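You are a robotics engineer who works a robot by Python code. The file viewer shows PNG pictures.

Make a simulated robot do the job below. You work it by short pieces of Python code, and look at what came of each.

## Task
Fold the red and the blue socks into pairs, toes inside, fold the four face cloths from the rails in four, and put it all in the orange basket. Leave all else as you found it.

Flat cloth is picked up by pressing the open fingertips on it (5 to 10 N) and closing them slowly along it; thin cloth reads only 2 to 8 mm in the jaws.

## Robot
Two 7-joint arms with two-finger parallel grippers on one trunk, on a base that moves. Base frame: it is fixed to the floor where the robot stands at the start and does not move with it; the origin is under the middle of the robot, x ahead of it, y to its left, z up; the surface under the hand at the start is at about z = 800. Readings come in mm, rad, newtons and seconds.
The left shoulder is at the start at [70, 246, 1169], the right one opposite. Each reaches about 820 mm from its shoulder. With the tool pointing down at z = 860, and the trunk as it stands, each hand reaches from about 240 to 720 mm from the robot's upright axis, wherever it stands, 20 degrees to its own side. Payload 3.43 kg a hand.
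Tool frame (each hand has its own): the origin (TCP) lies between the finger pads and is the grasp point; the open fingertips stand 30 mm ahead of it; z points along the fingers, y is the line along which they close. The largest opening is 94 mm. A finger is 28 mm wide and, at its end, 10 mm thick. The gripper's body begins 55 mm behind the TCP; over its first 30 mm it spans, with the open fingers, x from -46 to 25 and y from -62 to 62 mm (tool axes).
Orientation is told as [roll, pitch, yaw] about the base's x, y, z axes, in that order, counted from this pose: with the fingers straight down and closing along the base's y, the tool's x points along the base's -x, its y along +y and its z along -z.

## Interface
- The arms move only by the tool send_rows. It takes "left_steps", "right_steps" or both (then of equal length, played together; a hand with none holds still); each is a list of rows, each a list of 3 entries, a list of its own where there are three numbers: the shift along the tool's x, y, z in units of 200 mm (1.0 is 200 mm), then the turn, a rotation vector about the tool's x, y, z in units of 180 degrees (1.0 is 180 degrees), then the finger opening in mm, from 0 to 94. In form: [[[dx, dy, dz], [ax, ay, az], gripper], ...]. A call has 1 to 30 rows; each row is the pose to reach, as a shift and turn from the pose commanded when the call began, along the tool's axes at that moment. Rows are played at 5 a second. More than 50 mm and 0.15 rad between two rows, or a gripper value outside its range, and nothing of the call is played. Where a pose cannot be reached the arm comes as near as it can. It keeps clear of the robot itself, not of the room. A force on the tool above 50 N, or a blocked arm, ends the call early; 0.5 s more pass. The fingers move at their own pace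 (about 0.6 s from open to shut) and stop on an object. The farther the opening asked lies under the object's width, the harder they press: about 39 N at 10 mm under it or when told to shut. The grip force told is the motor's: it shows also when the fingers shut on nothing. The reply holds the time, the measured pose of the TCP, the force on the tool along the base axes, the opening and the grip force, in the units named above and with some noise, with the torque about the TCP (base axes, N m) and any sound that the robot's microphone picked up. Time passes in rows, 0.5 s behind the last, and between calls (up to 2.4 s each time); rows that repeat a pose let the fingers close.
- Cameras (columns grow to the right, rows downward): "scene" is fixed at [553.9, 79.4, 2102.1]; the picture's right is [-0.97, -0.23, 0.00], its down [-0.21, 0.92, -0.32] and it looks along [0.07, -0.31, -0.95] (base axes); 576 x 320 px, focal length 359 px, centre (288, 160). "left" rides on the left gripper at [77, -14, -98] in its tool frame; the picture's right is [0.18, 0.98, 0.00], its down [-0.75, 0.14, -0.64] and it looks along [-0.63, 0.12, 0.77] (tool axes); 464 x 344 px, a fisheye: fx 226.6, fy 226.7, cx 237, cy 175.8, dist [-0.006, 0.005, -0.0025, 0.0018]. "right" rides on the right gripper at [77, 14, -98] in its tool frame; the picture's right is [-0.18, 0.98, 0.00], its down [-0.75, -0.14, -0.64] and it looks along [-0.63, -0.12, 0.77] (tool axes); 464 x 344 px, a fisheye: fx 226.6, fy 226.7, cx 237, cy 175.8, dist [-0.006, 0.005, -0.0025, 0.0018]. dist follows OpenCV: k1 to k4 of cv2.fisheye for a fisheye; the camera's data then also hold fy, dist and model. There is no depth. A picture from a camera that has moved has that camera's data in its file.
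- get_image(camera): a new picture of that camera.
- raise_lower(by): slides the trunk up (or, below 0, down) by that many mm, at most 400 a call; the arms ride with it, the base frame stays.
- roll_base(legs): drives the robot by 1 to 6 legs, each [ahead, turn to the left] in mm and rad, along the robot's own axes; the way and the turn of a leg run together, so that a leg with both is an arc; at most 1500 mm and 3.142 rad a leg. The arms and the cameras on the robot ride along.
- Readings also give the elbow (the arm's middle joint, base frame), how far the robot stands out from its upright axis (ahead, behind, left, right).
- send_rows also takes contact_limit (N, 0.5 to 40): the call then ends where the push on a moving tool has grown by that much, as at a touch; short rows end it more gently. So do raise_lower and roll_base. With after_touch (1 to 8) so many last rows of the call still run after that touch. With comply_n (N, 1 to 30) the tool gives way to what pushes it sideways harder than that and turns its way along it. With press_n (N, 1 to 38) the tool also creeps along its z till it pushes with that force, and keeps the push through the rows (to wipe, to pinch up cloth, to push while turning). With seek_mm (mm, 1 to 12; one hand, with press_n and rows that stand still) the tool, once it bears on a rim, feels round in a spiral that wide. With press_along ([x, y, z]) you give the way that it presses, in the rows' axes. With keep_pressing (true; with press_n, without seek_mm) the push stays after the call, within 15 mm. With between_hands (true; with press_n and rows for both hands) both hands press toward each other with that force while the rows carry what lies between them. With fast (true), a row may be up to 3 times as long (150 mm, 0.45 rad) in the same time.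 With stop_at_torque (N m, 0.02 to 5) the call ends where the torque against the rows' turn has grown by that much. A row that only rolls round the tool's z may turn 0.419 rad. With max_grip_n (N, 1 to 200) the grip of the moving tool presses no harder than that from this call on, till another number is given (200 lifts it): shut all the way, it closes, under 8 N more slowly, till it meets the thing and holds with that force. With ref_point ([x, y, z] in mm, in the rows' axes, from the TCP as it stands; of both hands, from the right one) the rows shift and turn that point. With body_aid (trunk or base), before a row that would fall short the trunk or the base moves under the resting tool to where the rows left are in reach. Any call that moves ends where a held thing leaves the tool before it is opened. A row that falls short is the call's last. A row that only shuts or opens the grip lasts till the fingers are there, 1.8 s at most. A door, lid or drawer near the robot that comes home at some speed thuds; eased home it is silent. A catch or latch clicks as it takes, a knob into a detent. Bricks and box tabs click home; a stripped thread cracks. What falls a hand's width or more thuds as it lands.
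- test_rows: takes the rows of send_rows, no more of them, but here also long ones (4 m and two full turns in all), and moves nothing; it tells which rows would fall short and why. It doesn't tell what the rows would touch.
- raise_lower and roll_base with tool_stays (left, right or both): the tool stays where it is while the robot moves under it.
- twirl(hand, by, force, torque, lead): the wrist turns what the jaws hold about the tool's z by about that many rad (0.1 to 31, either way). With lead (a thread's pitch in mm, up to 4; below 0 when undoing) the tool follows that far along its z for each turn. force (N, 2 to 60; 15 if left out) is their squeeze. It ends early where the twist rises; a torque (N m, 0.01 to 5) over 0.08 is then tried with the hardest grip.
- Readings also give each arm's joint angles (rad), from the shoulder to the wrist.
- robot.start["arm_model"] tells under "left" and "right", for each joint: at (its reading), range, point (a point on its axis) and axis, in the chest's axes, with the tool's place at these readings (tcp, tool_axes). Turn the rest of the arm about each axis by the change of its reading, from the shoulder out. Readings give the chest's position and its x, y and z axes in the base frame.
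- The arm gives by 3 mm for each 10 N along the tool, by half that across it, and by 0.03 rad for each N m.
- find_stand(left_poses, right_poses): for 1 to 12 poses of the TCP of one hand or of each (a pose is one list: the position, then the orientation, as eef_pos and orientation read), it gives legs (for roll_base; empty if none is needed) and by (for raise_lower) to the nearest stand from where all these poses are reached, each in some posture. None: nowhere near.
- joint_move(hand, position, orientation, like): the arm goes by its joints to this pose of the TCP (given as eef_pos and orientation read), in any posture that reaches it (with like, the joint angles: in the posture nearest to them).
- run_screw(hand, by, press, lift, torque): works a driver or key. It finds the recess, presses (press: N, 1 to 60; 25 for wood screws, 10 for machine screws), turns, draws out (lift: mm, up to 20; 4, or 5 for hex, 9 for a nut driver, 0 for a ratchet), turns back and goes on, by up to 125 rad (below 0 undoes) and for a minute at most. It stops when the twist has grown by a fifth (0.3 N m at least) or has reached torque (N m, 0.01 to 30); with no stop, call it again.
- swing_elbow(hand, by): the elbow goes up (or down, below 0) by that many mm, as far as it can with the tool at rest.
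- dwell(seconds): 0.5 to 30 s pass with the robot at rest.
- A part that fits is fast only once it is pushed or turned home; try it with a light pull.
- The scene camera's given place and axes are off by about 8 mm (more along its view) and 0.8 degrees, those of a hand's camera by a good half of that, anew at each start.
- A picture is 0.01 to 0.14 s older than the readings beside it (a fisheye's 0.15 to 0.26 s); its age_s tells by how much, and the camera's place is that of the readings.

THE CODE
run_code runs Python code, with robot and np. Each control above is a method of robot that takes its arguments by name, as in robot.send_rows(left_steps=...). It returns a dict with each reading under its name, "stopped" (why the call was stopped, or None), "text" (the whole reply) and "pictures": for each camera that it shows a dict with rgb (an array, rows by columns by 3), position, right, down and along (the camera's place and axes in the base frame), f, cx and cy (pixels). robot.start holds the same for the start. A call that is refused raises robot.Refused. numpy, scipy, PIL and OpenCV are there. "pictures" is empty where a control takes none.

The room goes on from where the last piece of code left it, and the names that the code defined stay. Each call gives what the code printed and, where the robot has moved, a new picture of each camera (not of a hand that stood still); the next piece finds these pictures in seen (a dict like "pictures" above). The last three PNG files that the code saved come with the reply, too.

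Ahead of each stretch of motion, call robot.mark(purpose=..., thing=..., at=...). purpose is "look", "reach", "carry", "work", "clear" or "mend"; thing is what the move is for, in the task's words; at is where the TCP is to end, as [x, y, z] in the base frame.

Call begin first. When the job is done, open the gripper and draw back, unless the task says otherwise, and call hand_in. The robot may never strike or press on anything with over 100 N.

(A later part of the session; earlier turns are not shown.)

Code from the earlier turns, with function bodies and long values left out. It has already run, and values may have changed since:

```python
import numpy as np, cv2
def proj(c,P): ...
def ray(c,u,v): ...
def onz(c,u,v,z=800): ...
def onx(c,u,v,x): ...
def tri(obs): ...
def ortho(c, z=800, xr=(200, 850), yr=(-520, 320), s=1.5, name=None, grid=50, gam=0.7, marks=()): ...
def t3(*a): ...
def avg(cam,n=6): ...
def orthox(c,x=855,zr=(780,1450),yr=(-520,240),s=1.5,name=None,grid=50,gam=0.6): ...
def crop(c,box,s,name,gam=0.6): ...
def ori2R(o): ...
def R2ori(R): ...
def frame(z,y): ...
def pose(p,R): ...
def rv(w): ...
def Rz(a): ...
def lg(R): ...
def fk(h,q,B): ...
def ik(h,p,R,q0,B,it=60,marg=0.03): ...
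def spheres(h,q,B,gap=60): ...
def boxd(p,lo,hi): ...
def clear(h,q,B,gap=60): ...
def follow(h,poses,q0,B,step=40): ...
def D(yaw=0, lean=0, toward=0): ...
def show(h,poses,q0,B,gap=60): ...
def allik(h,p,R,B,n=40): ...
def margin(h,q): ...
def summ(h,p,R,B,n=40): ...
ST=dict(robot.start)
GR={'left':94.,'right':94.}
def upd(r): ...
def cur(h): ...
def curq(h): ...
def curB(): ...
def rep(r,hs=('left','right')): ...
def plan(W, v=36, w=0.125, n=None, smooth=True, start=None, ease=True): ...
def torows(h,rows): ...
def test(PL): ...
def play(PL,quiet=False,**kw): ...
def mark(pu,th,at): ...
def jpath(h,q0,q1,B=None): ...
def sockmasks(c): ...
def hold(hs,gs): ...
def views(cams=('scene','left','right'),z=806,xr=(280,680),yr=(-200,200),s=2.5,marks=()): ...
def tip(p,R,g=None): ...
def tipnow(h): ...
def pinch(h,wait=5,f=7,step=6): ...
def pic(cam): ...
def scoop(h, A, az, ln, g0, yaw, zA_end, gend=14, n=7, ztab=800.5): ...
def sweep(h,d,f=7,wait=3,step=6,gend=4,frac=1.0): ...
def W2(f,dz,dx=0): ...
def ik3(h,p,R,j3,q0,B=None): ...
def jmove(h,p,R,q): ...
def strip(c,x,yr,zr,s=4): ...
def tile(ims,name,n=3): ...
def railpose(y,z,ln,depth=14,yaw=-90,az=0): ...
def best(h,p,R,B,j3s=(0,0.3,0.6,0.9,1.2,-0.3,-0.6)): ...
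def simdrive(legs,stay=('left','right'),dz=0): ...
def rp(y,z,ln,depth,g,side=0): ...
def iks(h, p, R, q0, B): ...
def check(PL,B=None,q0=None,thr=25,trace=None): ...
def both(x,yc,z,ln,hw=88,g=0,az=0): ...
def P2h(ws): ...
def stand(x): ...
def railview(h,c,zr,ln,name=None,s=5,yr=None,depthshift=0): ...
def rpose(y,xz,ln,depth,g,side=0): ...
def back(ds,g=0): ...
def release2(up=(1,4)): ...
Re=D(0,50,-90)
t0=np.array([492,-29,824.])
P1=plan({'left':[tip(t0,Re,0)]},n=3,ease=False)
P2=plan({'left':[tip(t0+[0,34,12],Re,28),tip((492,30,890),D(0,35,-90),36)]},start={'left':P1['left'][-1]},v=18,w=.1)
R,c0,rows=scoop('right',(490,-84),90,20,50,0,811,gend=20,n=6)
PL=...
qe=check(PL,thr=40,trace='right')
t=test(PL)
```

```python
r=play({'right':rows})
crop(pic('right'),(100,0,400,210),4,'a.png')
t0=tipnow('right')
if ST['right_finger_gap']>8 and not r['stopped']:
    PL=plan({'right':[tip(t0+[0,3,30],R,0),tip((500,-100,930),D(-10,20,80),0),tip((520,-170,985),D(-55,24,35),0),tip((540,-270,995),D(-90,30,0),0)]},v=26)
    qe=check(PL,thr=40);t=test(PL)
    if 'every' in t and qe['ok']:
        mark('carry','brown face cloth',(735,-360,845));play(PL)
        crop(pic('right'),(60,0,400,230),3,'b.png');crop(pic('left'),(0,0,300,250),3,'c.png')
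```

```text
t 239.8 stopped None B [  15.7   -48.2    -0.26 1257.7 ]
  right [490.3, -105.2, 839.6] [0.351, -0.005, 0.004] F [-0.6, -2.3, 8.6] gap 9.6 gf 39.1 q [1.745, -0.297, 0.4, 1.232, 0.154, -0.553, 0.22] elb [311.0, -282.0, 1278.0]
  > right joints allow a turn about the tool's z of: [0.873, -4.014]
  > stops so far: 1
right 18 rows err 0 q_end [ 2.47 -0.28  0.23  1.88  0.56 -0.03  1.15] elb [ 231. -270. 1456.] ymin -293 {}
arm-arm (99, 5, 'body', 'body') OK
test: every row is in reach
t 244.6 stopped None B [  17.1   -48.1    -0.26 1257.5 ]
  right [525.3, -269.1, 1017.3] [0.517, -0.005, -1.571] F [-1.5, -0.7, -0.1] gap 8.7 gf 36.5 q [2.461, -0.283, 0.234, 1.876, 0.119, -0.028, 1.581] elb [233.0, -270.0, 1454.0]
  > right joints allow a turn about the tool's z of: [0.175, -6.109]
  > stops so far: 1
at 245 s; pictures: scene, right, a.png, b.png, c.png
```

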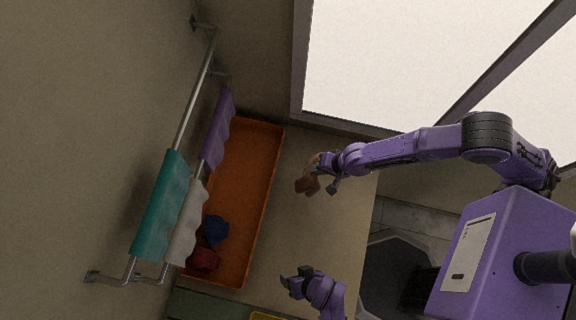

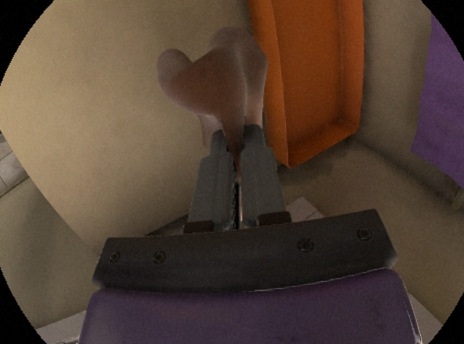

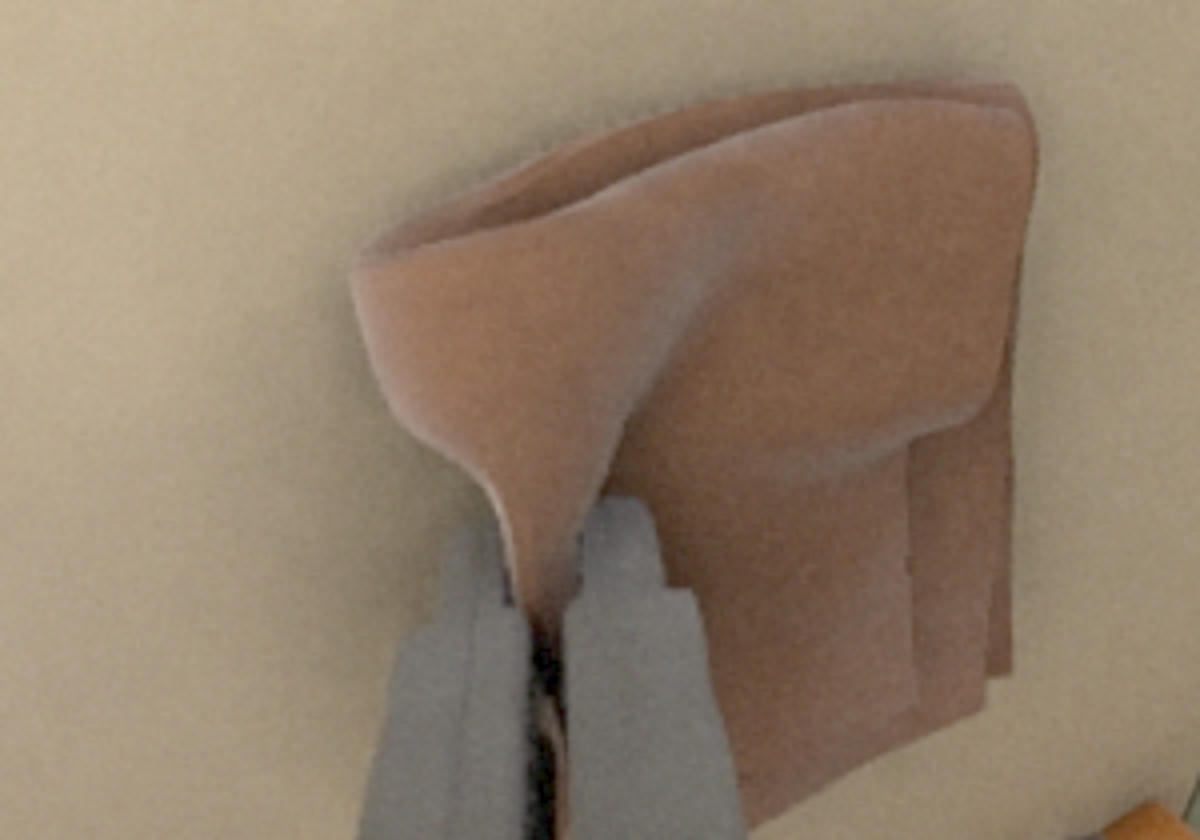

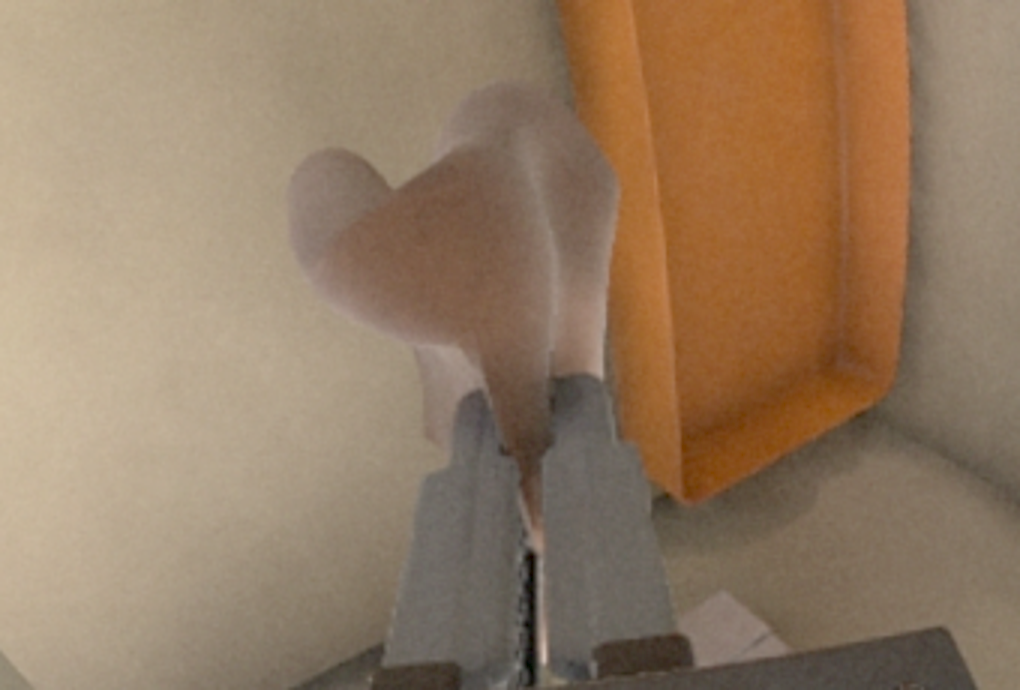

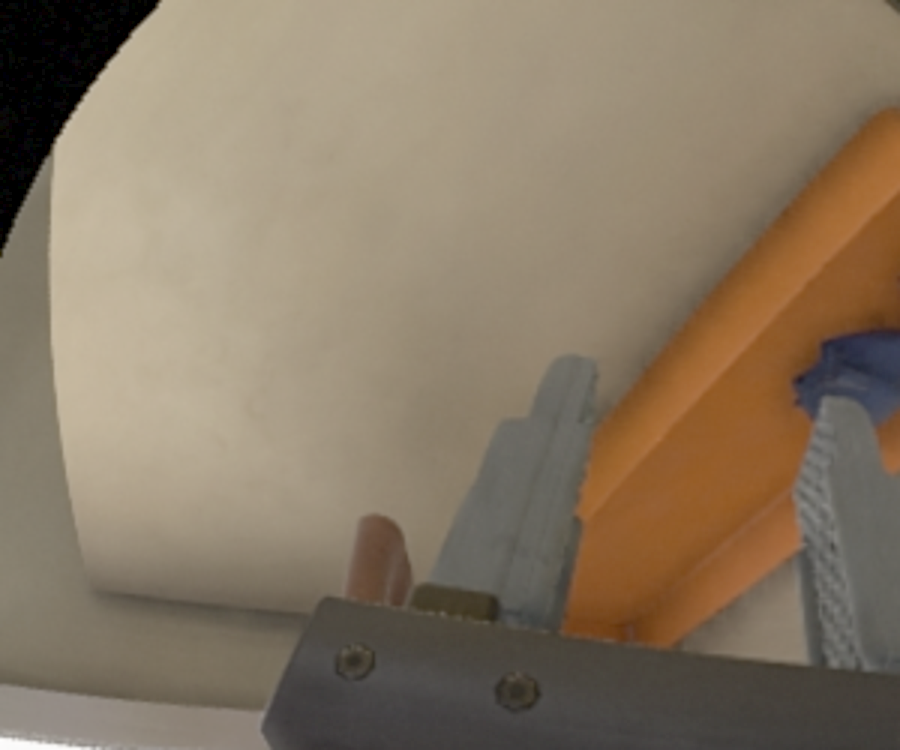

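```python
crop(seen['scene'],(270,130,370,210),10,'a.png')
simdrive([[130,0]],stay=())
mark('carry','brown face cloth',(735,-360,845))
r=rep(robot.roll_base(legs=[[130,0]]))
crop(pic('scene'),(230,110,330,200),10,'b.png');crop(pic('right'),(120,0,320,200),5,'c.png')
```

```text
left [ 1.65  1.27  1.37  2.3  -1.61 -1.48  0.68] [ 650.   36. 1051.] elb [ 451.  369. 1261.]
right [ 2.46 -0.28  0.23  1.88  0.12 -0.03  1.58] [ 651. -302. 1018.] elb [ 359. -303. 1454.]
[ 142.72  -81.55   -0.26 1257.5 ] {'left err': (0,), 'right err': (0,)}
t 247.4 stopped None B [ 141.2   -81.     -0.26 1257.5 ]
  left [648.6, 36.6, 1050.5] [0.346, -0.283, -1.178] F [0.0, 0.6, -0.7] gap 49.0 gf 0.0 q [1.653, 1.274, 1.367, 2.304, -1.606, -1.477, 0.677] elb [451.0, 369.0, 1261.0]
  right [649.8, -302.2, 1017.7] [0.518, -0.002, -1.573] F [-0.8, -1.0, -0.1] gap 8.7 gf 36.7 q [2.457, -0.279, 0.234, 1.876, 0.119, -0.028, 1.581] elb [359.0, -305.0, 1454.0]
  > stops so far: 1
at 248 s; pictures: scene, right, left, a.png, b.png, c.png
```

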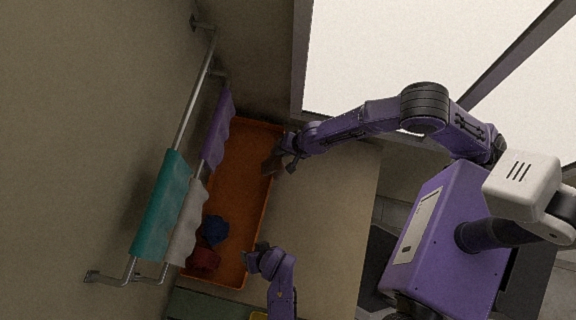

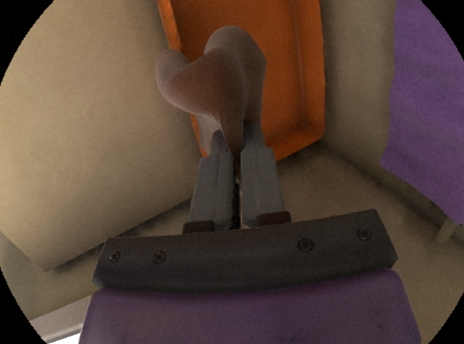

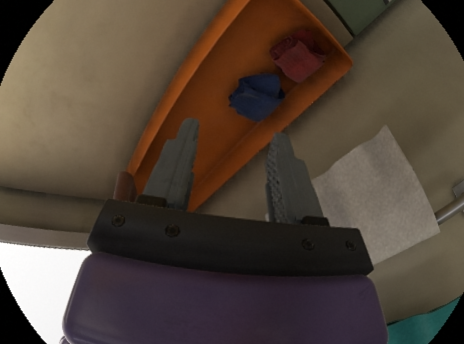

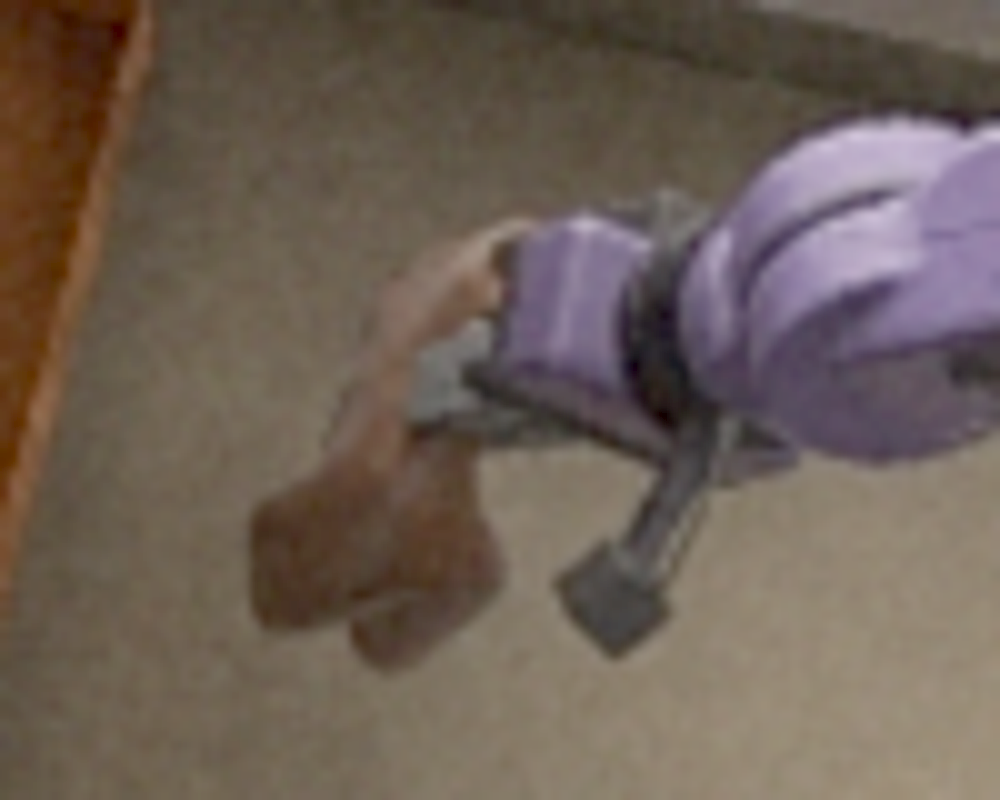

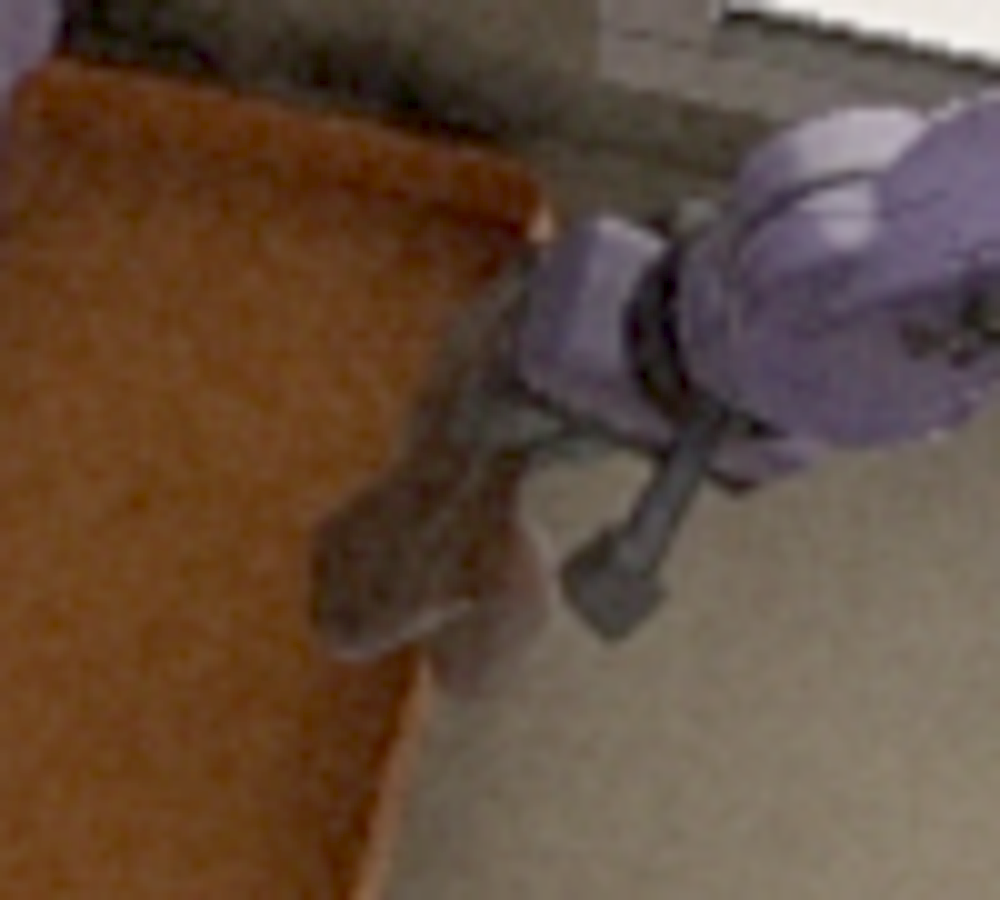

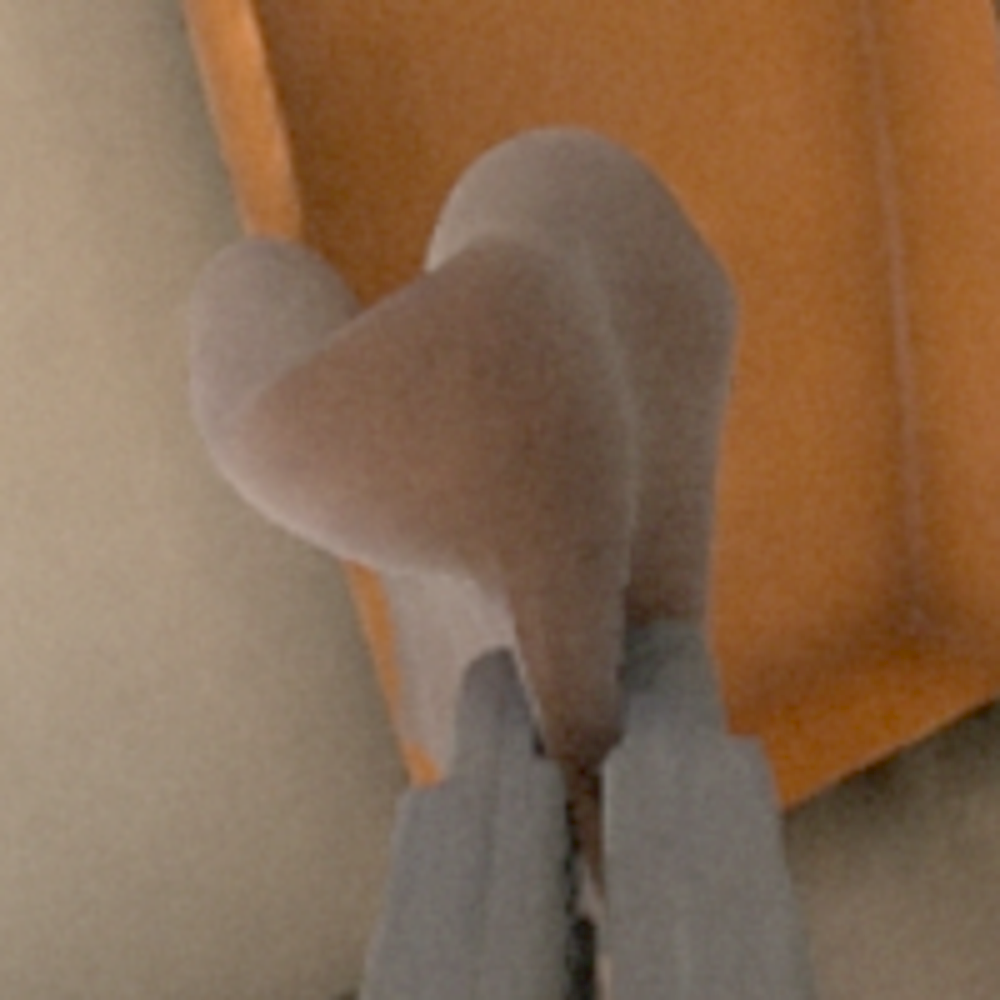

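```python
def layb(y,zf=803):
    d=zf-803
    return [tip((760,y+15,1000+d*.5),D(-90,38),0),tip((835,y,965+d),D(-90,42),0),tip((850,y,928+d),D(-90,42),0),tip((818,y,897+d),D(-90,40),0),tip((780,y,858+d),D(-90,35),0),tip((750,y,820+d),D(-90,30),0)]
PL=plan({'right':layb(-358)},v=20);qe=check(PL,thr=40);t=test(PL)
if 'every' in t and qe['ok']:
    mark('carry','brown face cloth',(735,-358,846));play(PL)
    crop(pic('right'),(120,0,400,220),4,'a.png');ortho(pic('scene'),z=812,name='b.png',xr=(660,930),yr=(-480,-200),s=3.5,gam=.5)
```

```text
right 20 rows err 0 q_end [ 1.74 -0.19  0.07  1.17  0.03 -0.05  1.5 ] elb [ 435. -355. 1277.] ymin -355 {'rimN': (19, 'finger')}
arm-arm (177, 0, 'body', 'cam') OK
test: every row is in reach
t 253.0 stopped None B [ 142.2   -81.     -0.26 1257.6 ]
  right [736.0, -358.5, 846.6] [0.531, 0.002, -1.571] F [0.2, -1.5, 3.0] gap 8.7 gf 36.5 q [1.744, -0.19, 0.068, 1.178, 0.096, -0.038, 1.424] elb [436.0, -356.0, 1277.0]
  > right joints allow a turn about the tool's z of: [2.618, -5.76]
  > stops so far: 1
at 253 s; pictures: scene, right, a.png, b.png
```

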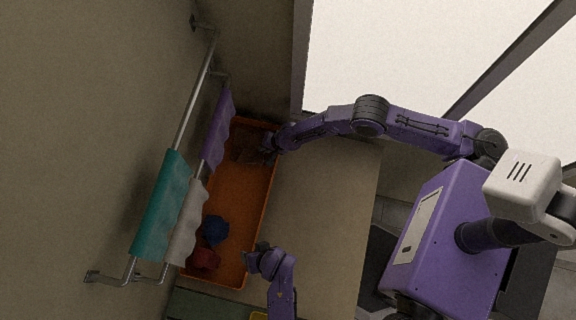

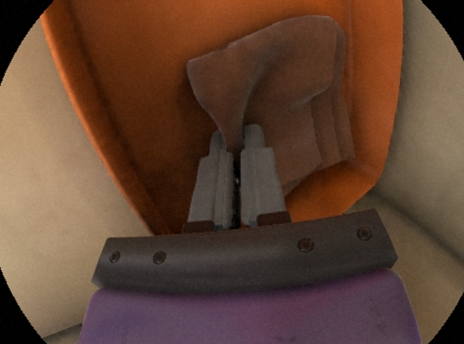

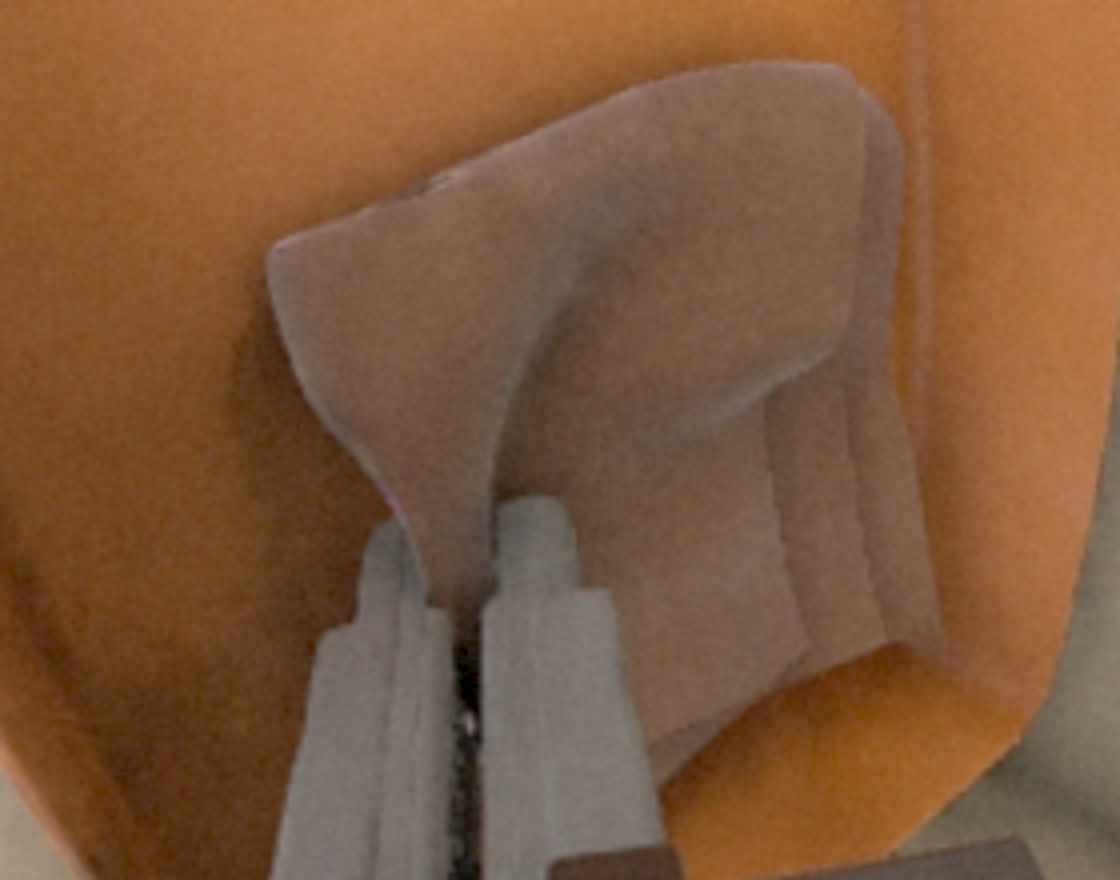

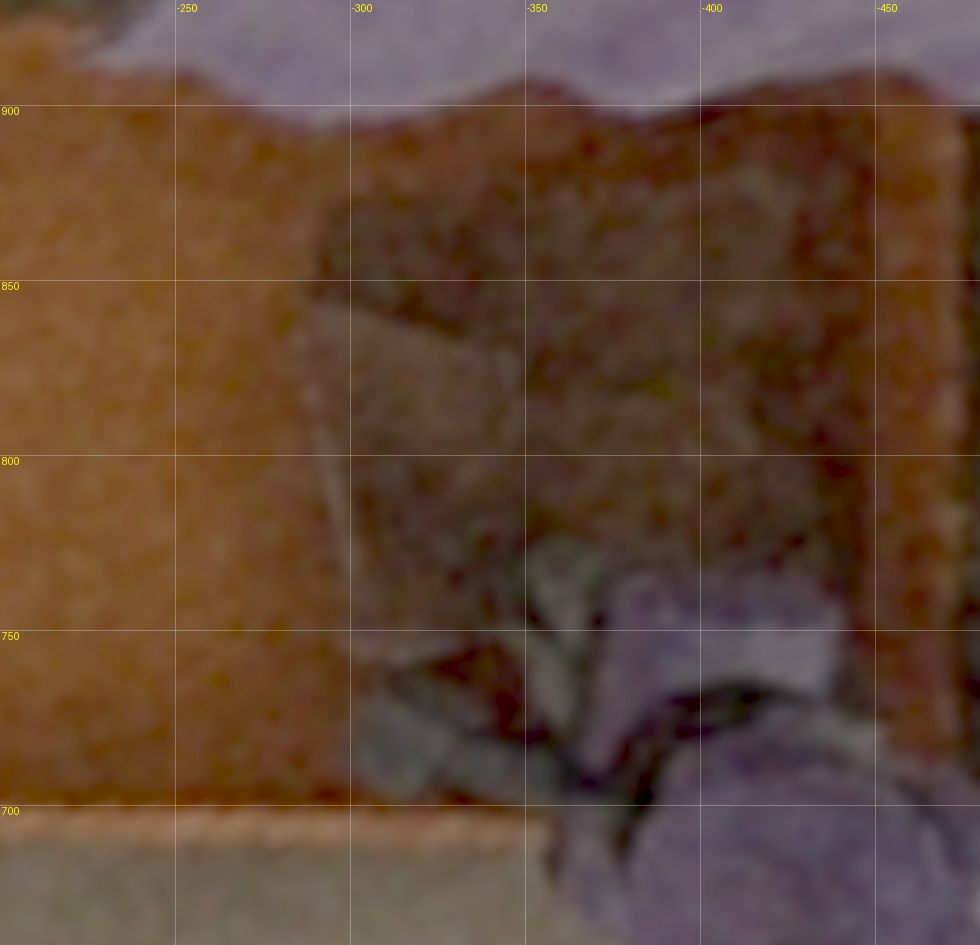

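```python
def edges(h,name,z=815,xr=(700,910),yr=(-460,-260),s=4): 
    c=pic(h);ortho(c,z=z,name=name,xr=xr,yr=yr,s=s,grid=25,gam=.55);return c
c=edges('right','a.png')
R=cur('right')[1];t0=tipnow('right')
PL=plan({'right':[tip(t0+[6,0,7],R,0),tip(t0+[22,0,6],R,0)]},v=7)
mark('work','brown face cloth',(757,-358,852));play(PL)
c=edges('right','b.png');crop(c,(120,0,400,220),4,'c.png')
```

```text
t 254.6 stopped None B [ 142.    -81.3    -0.26 1257.5 ]
  right [757.7, -358.3, 852.5] [0.52, 0.0, -1.571] F [-2.6, -2.0, 1.5] gap 8.7 gf 35.5 q [1.702, -0.211, 0.038, 1.047, 0.136, -0.154, 1.466] elb [437.0, -351.0, 1265.0]
  > right joints allow a turn about the tool's z of: [2.269, -5.585]
  > stops so far: 1
at 255 s; pictures: scene, right, a.png, b.png, c.png
```

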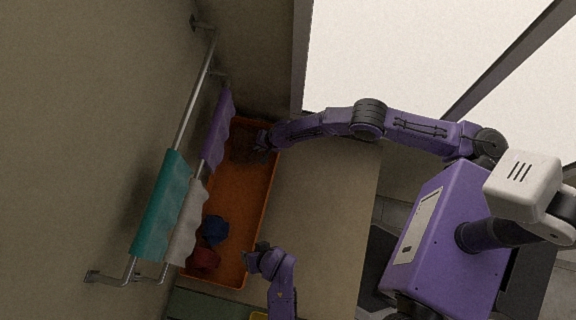

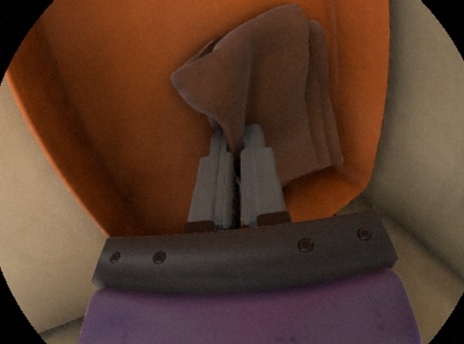

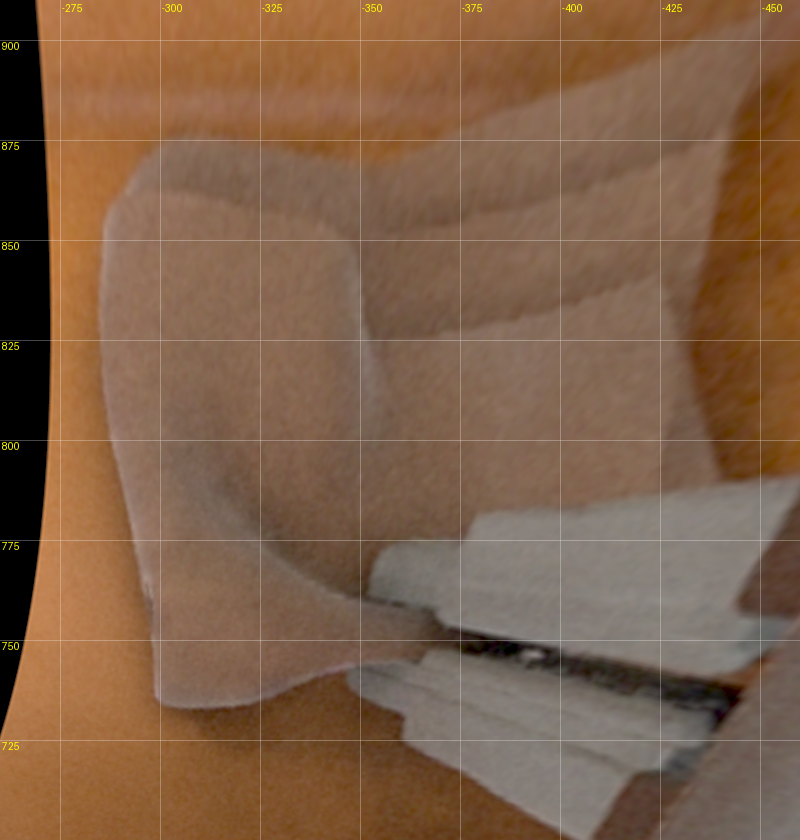

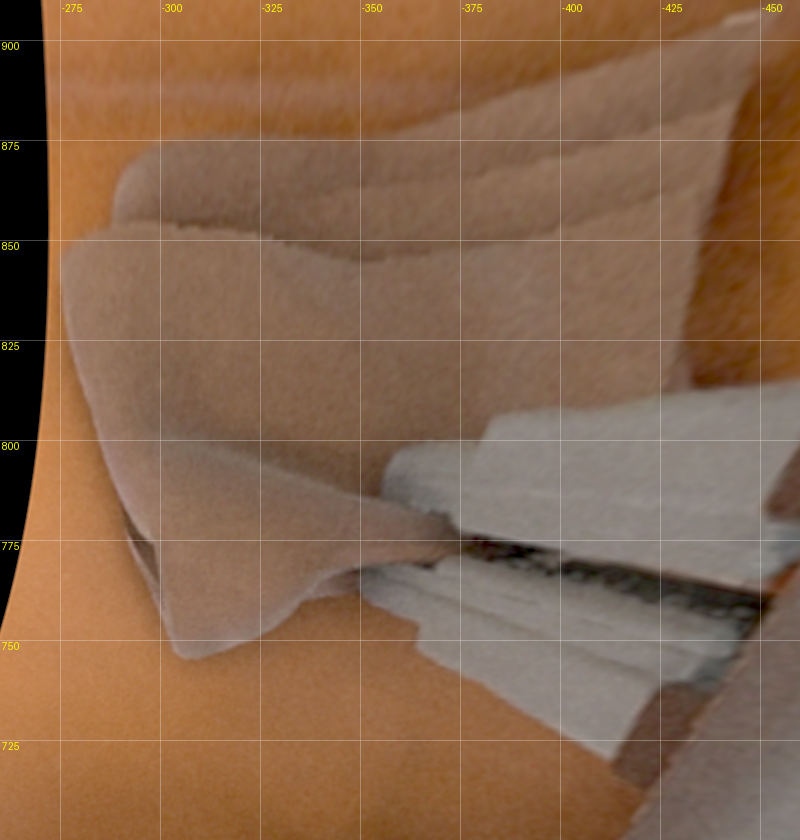

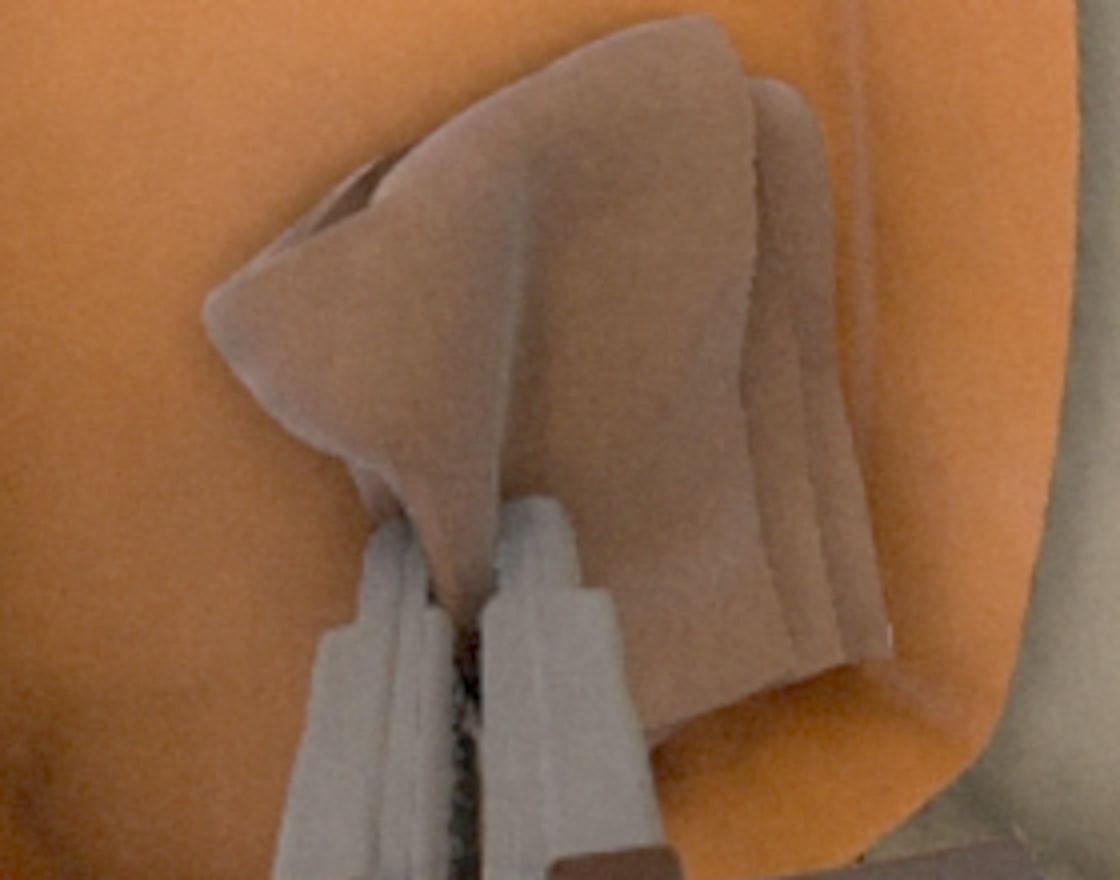

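```python
t0=tipnow('right')+[13,0,0];z=R[:,2]
P1=plan({'right':[tip(t0,R,0)]},n=3,ease=False);P1['right']+=[tip(t0,R,0),tip(t0+[-2,0,1],R,20),tip(t0+[-6,0,3],R,30)]
P2=plan({'right':[tip(t0+[-30,0,28],R,34),tip((755,-360,935),D(-90,32),46)]},start={'right':P1['right'][-1]},v=20,w=.1)
PL={'right':P1['right']+P2['right']};qe=check(PL);t=test(PL)
if 'every' in t and qe['ok']:
    mark('clear','brown face cloth',(740,-360,960));play(PL)
    c=edges('right','a.png',z=812);crop(c,(150,20,400,200),5,'b.png');ortho(avg('scene',3),z=815,name='c.png',xr=(660,930),yr=(-480,-200),s=3.5,gam=.45)
```

```text
right 14 rows err 0 q_end [ 2.08 -0.17  0.12  1.43  0.12 -0.1   1.45] elb [ 414. -354. 1371.] ymin -354 {'rimN': (21, 'body')}
arm-arm (252, 13, 'body', 'cam') OK
test: every row is in reach
t 257.8 stopped None B [ 142.3   -81.3    -0.26 1257.5 ]
  right [739.0, -360.1, 958.7] [0.56, 0.005, -1.571] F [-1.7, -1.4, -0.2] gap 45.9 gf 0.2 q [2.077, -0.166, 0.124, 1.429, 0.145, -0.094, 1.414] elb [414.0, -356.0, 1370.0]
  > right joints allow a turn about the tool's z of: [2.443, -5.76]
  > stops so far: 1
at 258 s; pictures: scene, right, a.png, b.png, c.png
```

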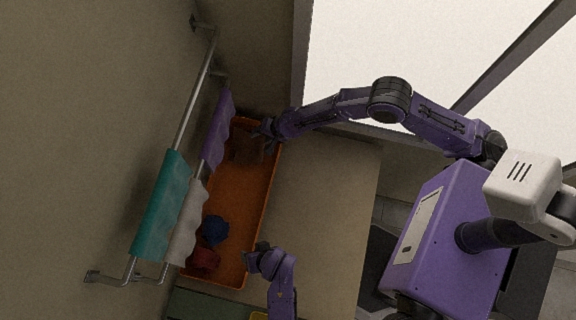

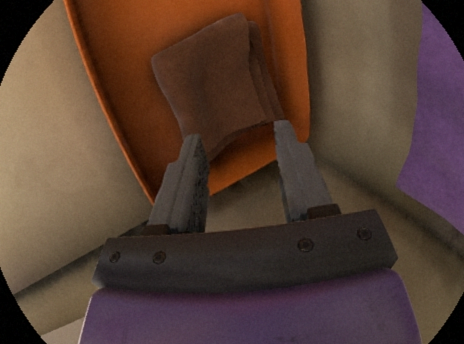

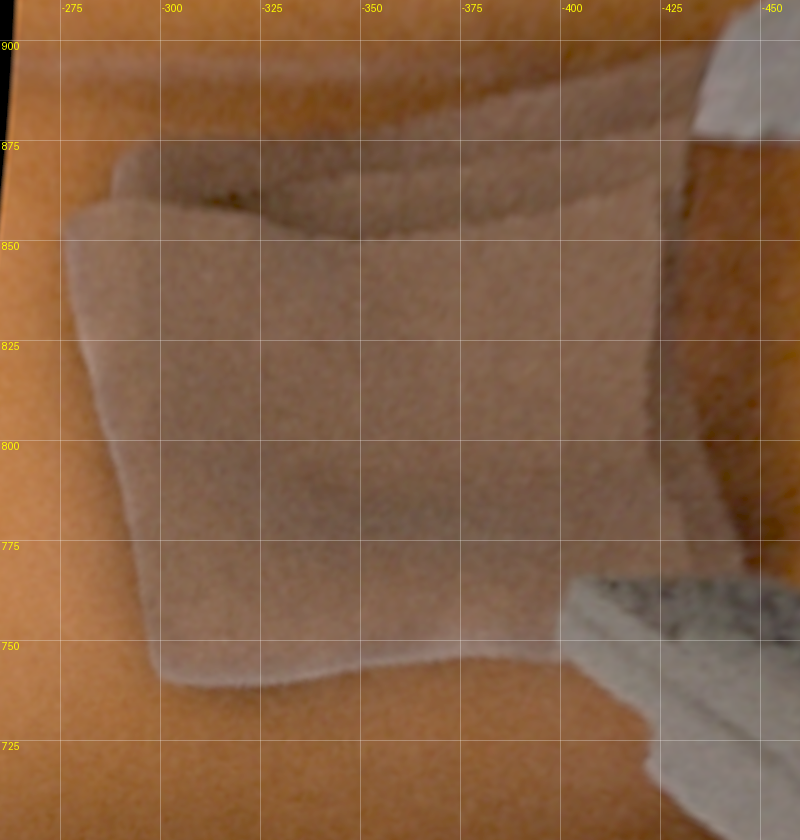

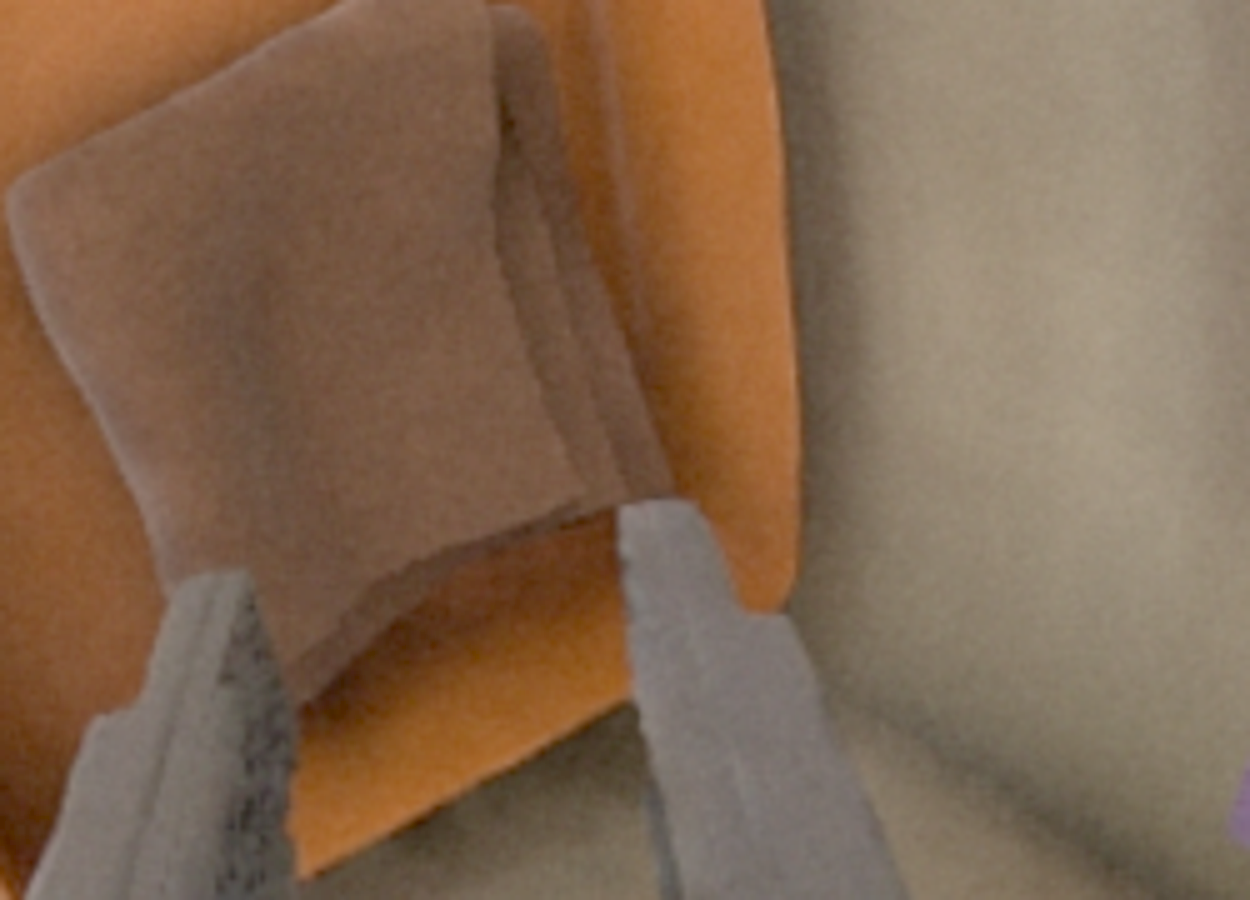

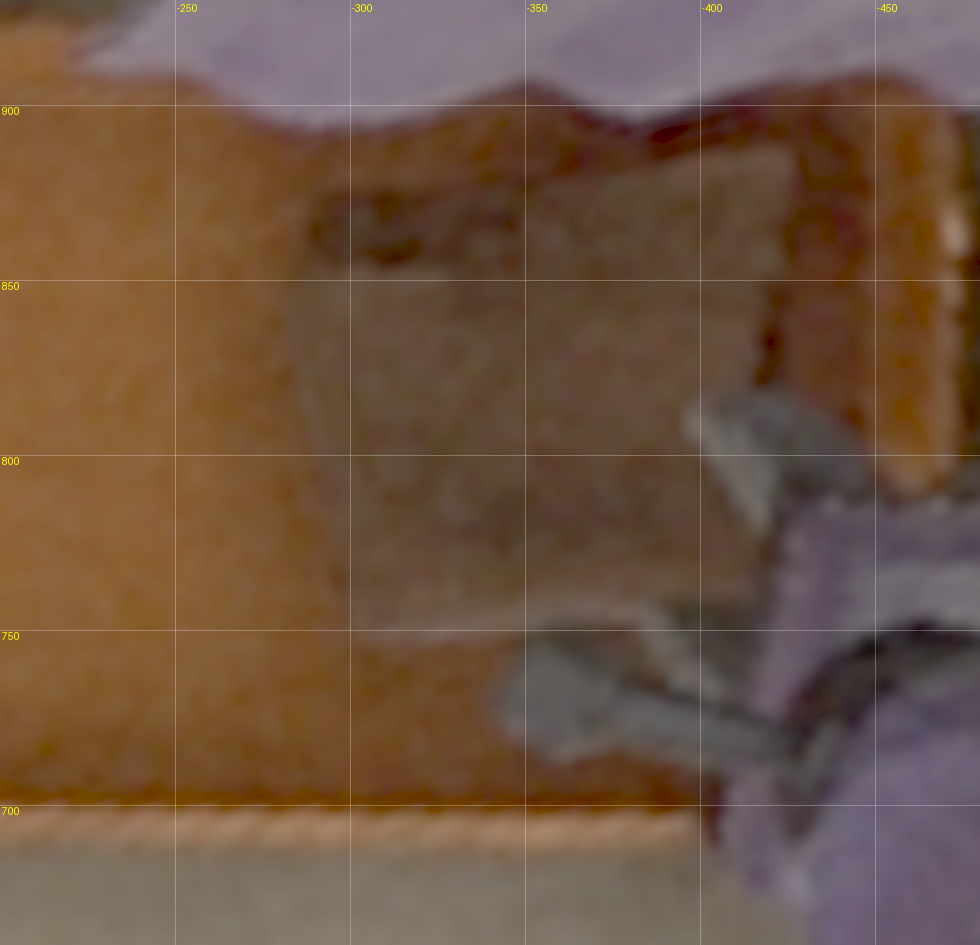

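```python
LO=(863.4,1127.2);ln=35
PL=plan({'left':[((690,-70,1130),D(-80,30,-5),50),((750,-190,1205),D(-90,ln),50),rpose(-218,LO,ln,-50,50)],'right':[((745,-372,1060),D(-90,32),50),((765,-390,1180),D(-90,ln),50),rpose(-395,LO,ln,-50,50)]},v=30)
qe=check(PL,thr=45);t=test(PL)
if 'every' in t and qe['ok']:
    mark('reach','purple face cloth',rpose(-218,LO,ln,11,50)[0]);play(PL)
    B2={k:pic(k) for k in GR};tile([railview(h,B2[h],1129,ln) for h in GR],'a.png',1)
    crop(B2['left'],(60,0,420,260),3,'b.png');crop(B2['right'],(60,0,420,260),3,'c.png')
```

```text
left 14 rows err 0 q_end [ 1.77  0.14  1.53  1.05 -1.44 -1.7   0.14] elb [ 552.   77. 1314.] ymin 0 {'rail1': (39, 'finger')}
right 14 rows err 0 q_end [ 2.29 -0.11  0.12  1.03  0.27 -0.75  1.62] elb [ 383. -363. 1425.] ymin -363 {'frame': (29, 'fore'), 'rail1': (39, 'finger')}
arm-arm (24, 13, 'wrist', 'cam') OK
test: every row is in reach
t 261.3 stopped None B [ 142.    -81.1    -0.26 1258.4 ]
  left [817.0, -217.5, 1192.6] [0.611, 0.0, -1.571] F [-0.3, 0.0, -0.4] gap 49.0 gf 0.1 q [1.772, 0.147, 1.524, 1.056, -1.436, -1.698, 0.14] elb [552.0, 78.0, 1315.0]
  right [816.5, -393.6, 1193.6] [0.611, -0.003, -1.573] F [-1.8, -1.3, -0.5] gap 49.0 gf 0.0 q [2.292, -0.091, 0.155, 1.042, 0.194, -0.744, 1.655] elb [382.0, -368.0, 1427.0]
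  > left joints allow a turn about the tool's z of: [3.142, -2.793]
  > right joints allow a turn about the tool's z of: [1.571, -5.236]
  > stops so far: 1
at 261 s; pictures: scene, right, left, a.png, b.png, c.png
```

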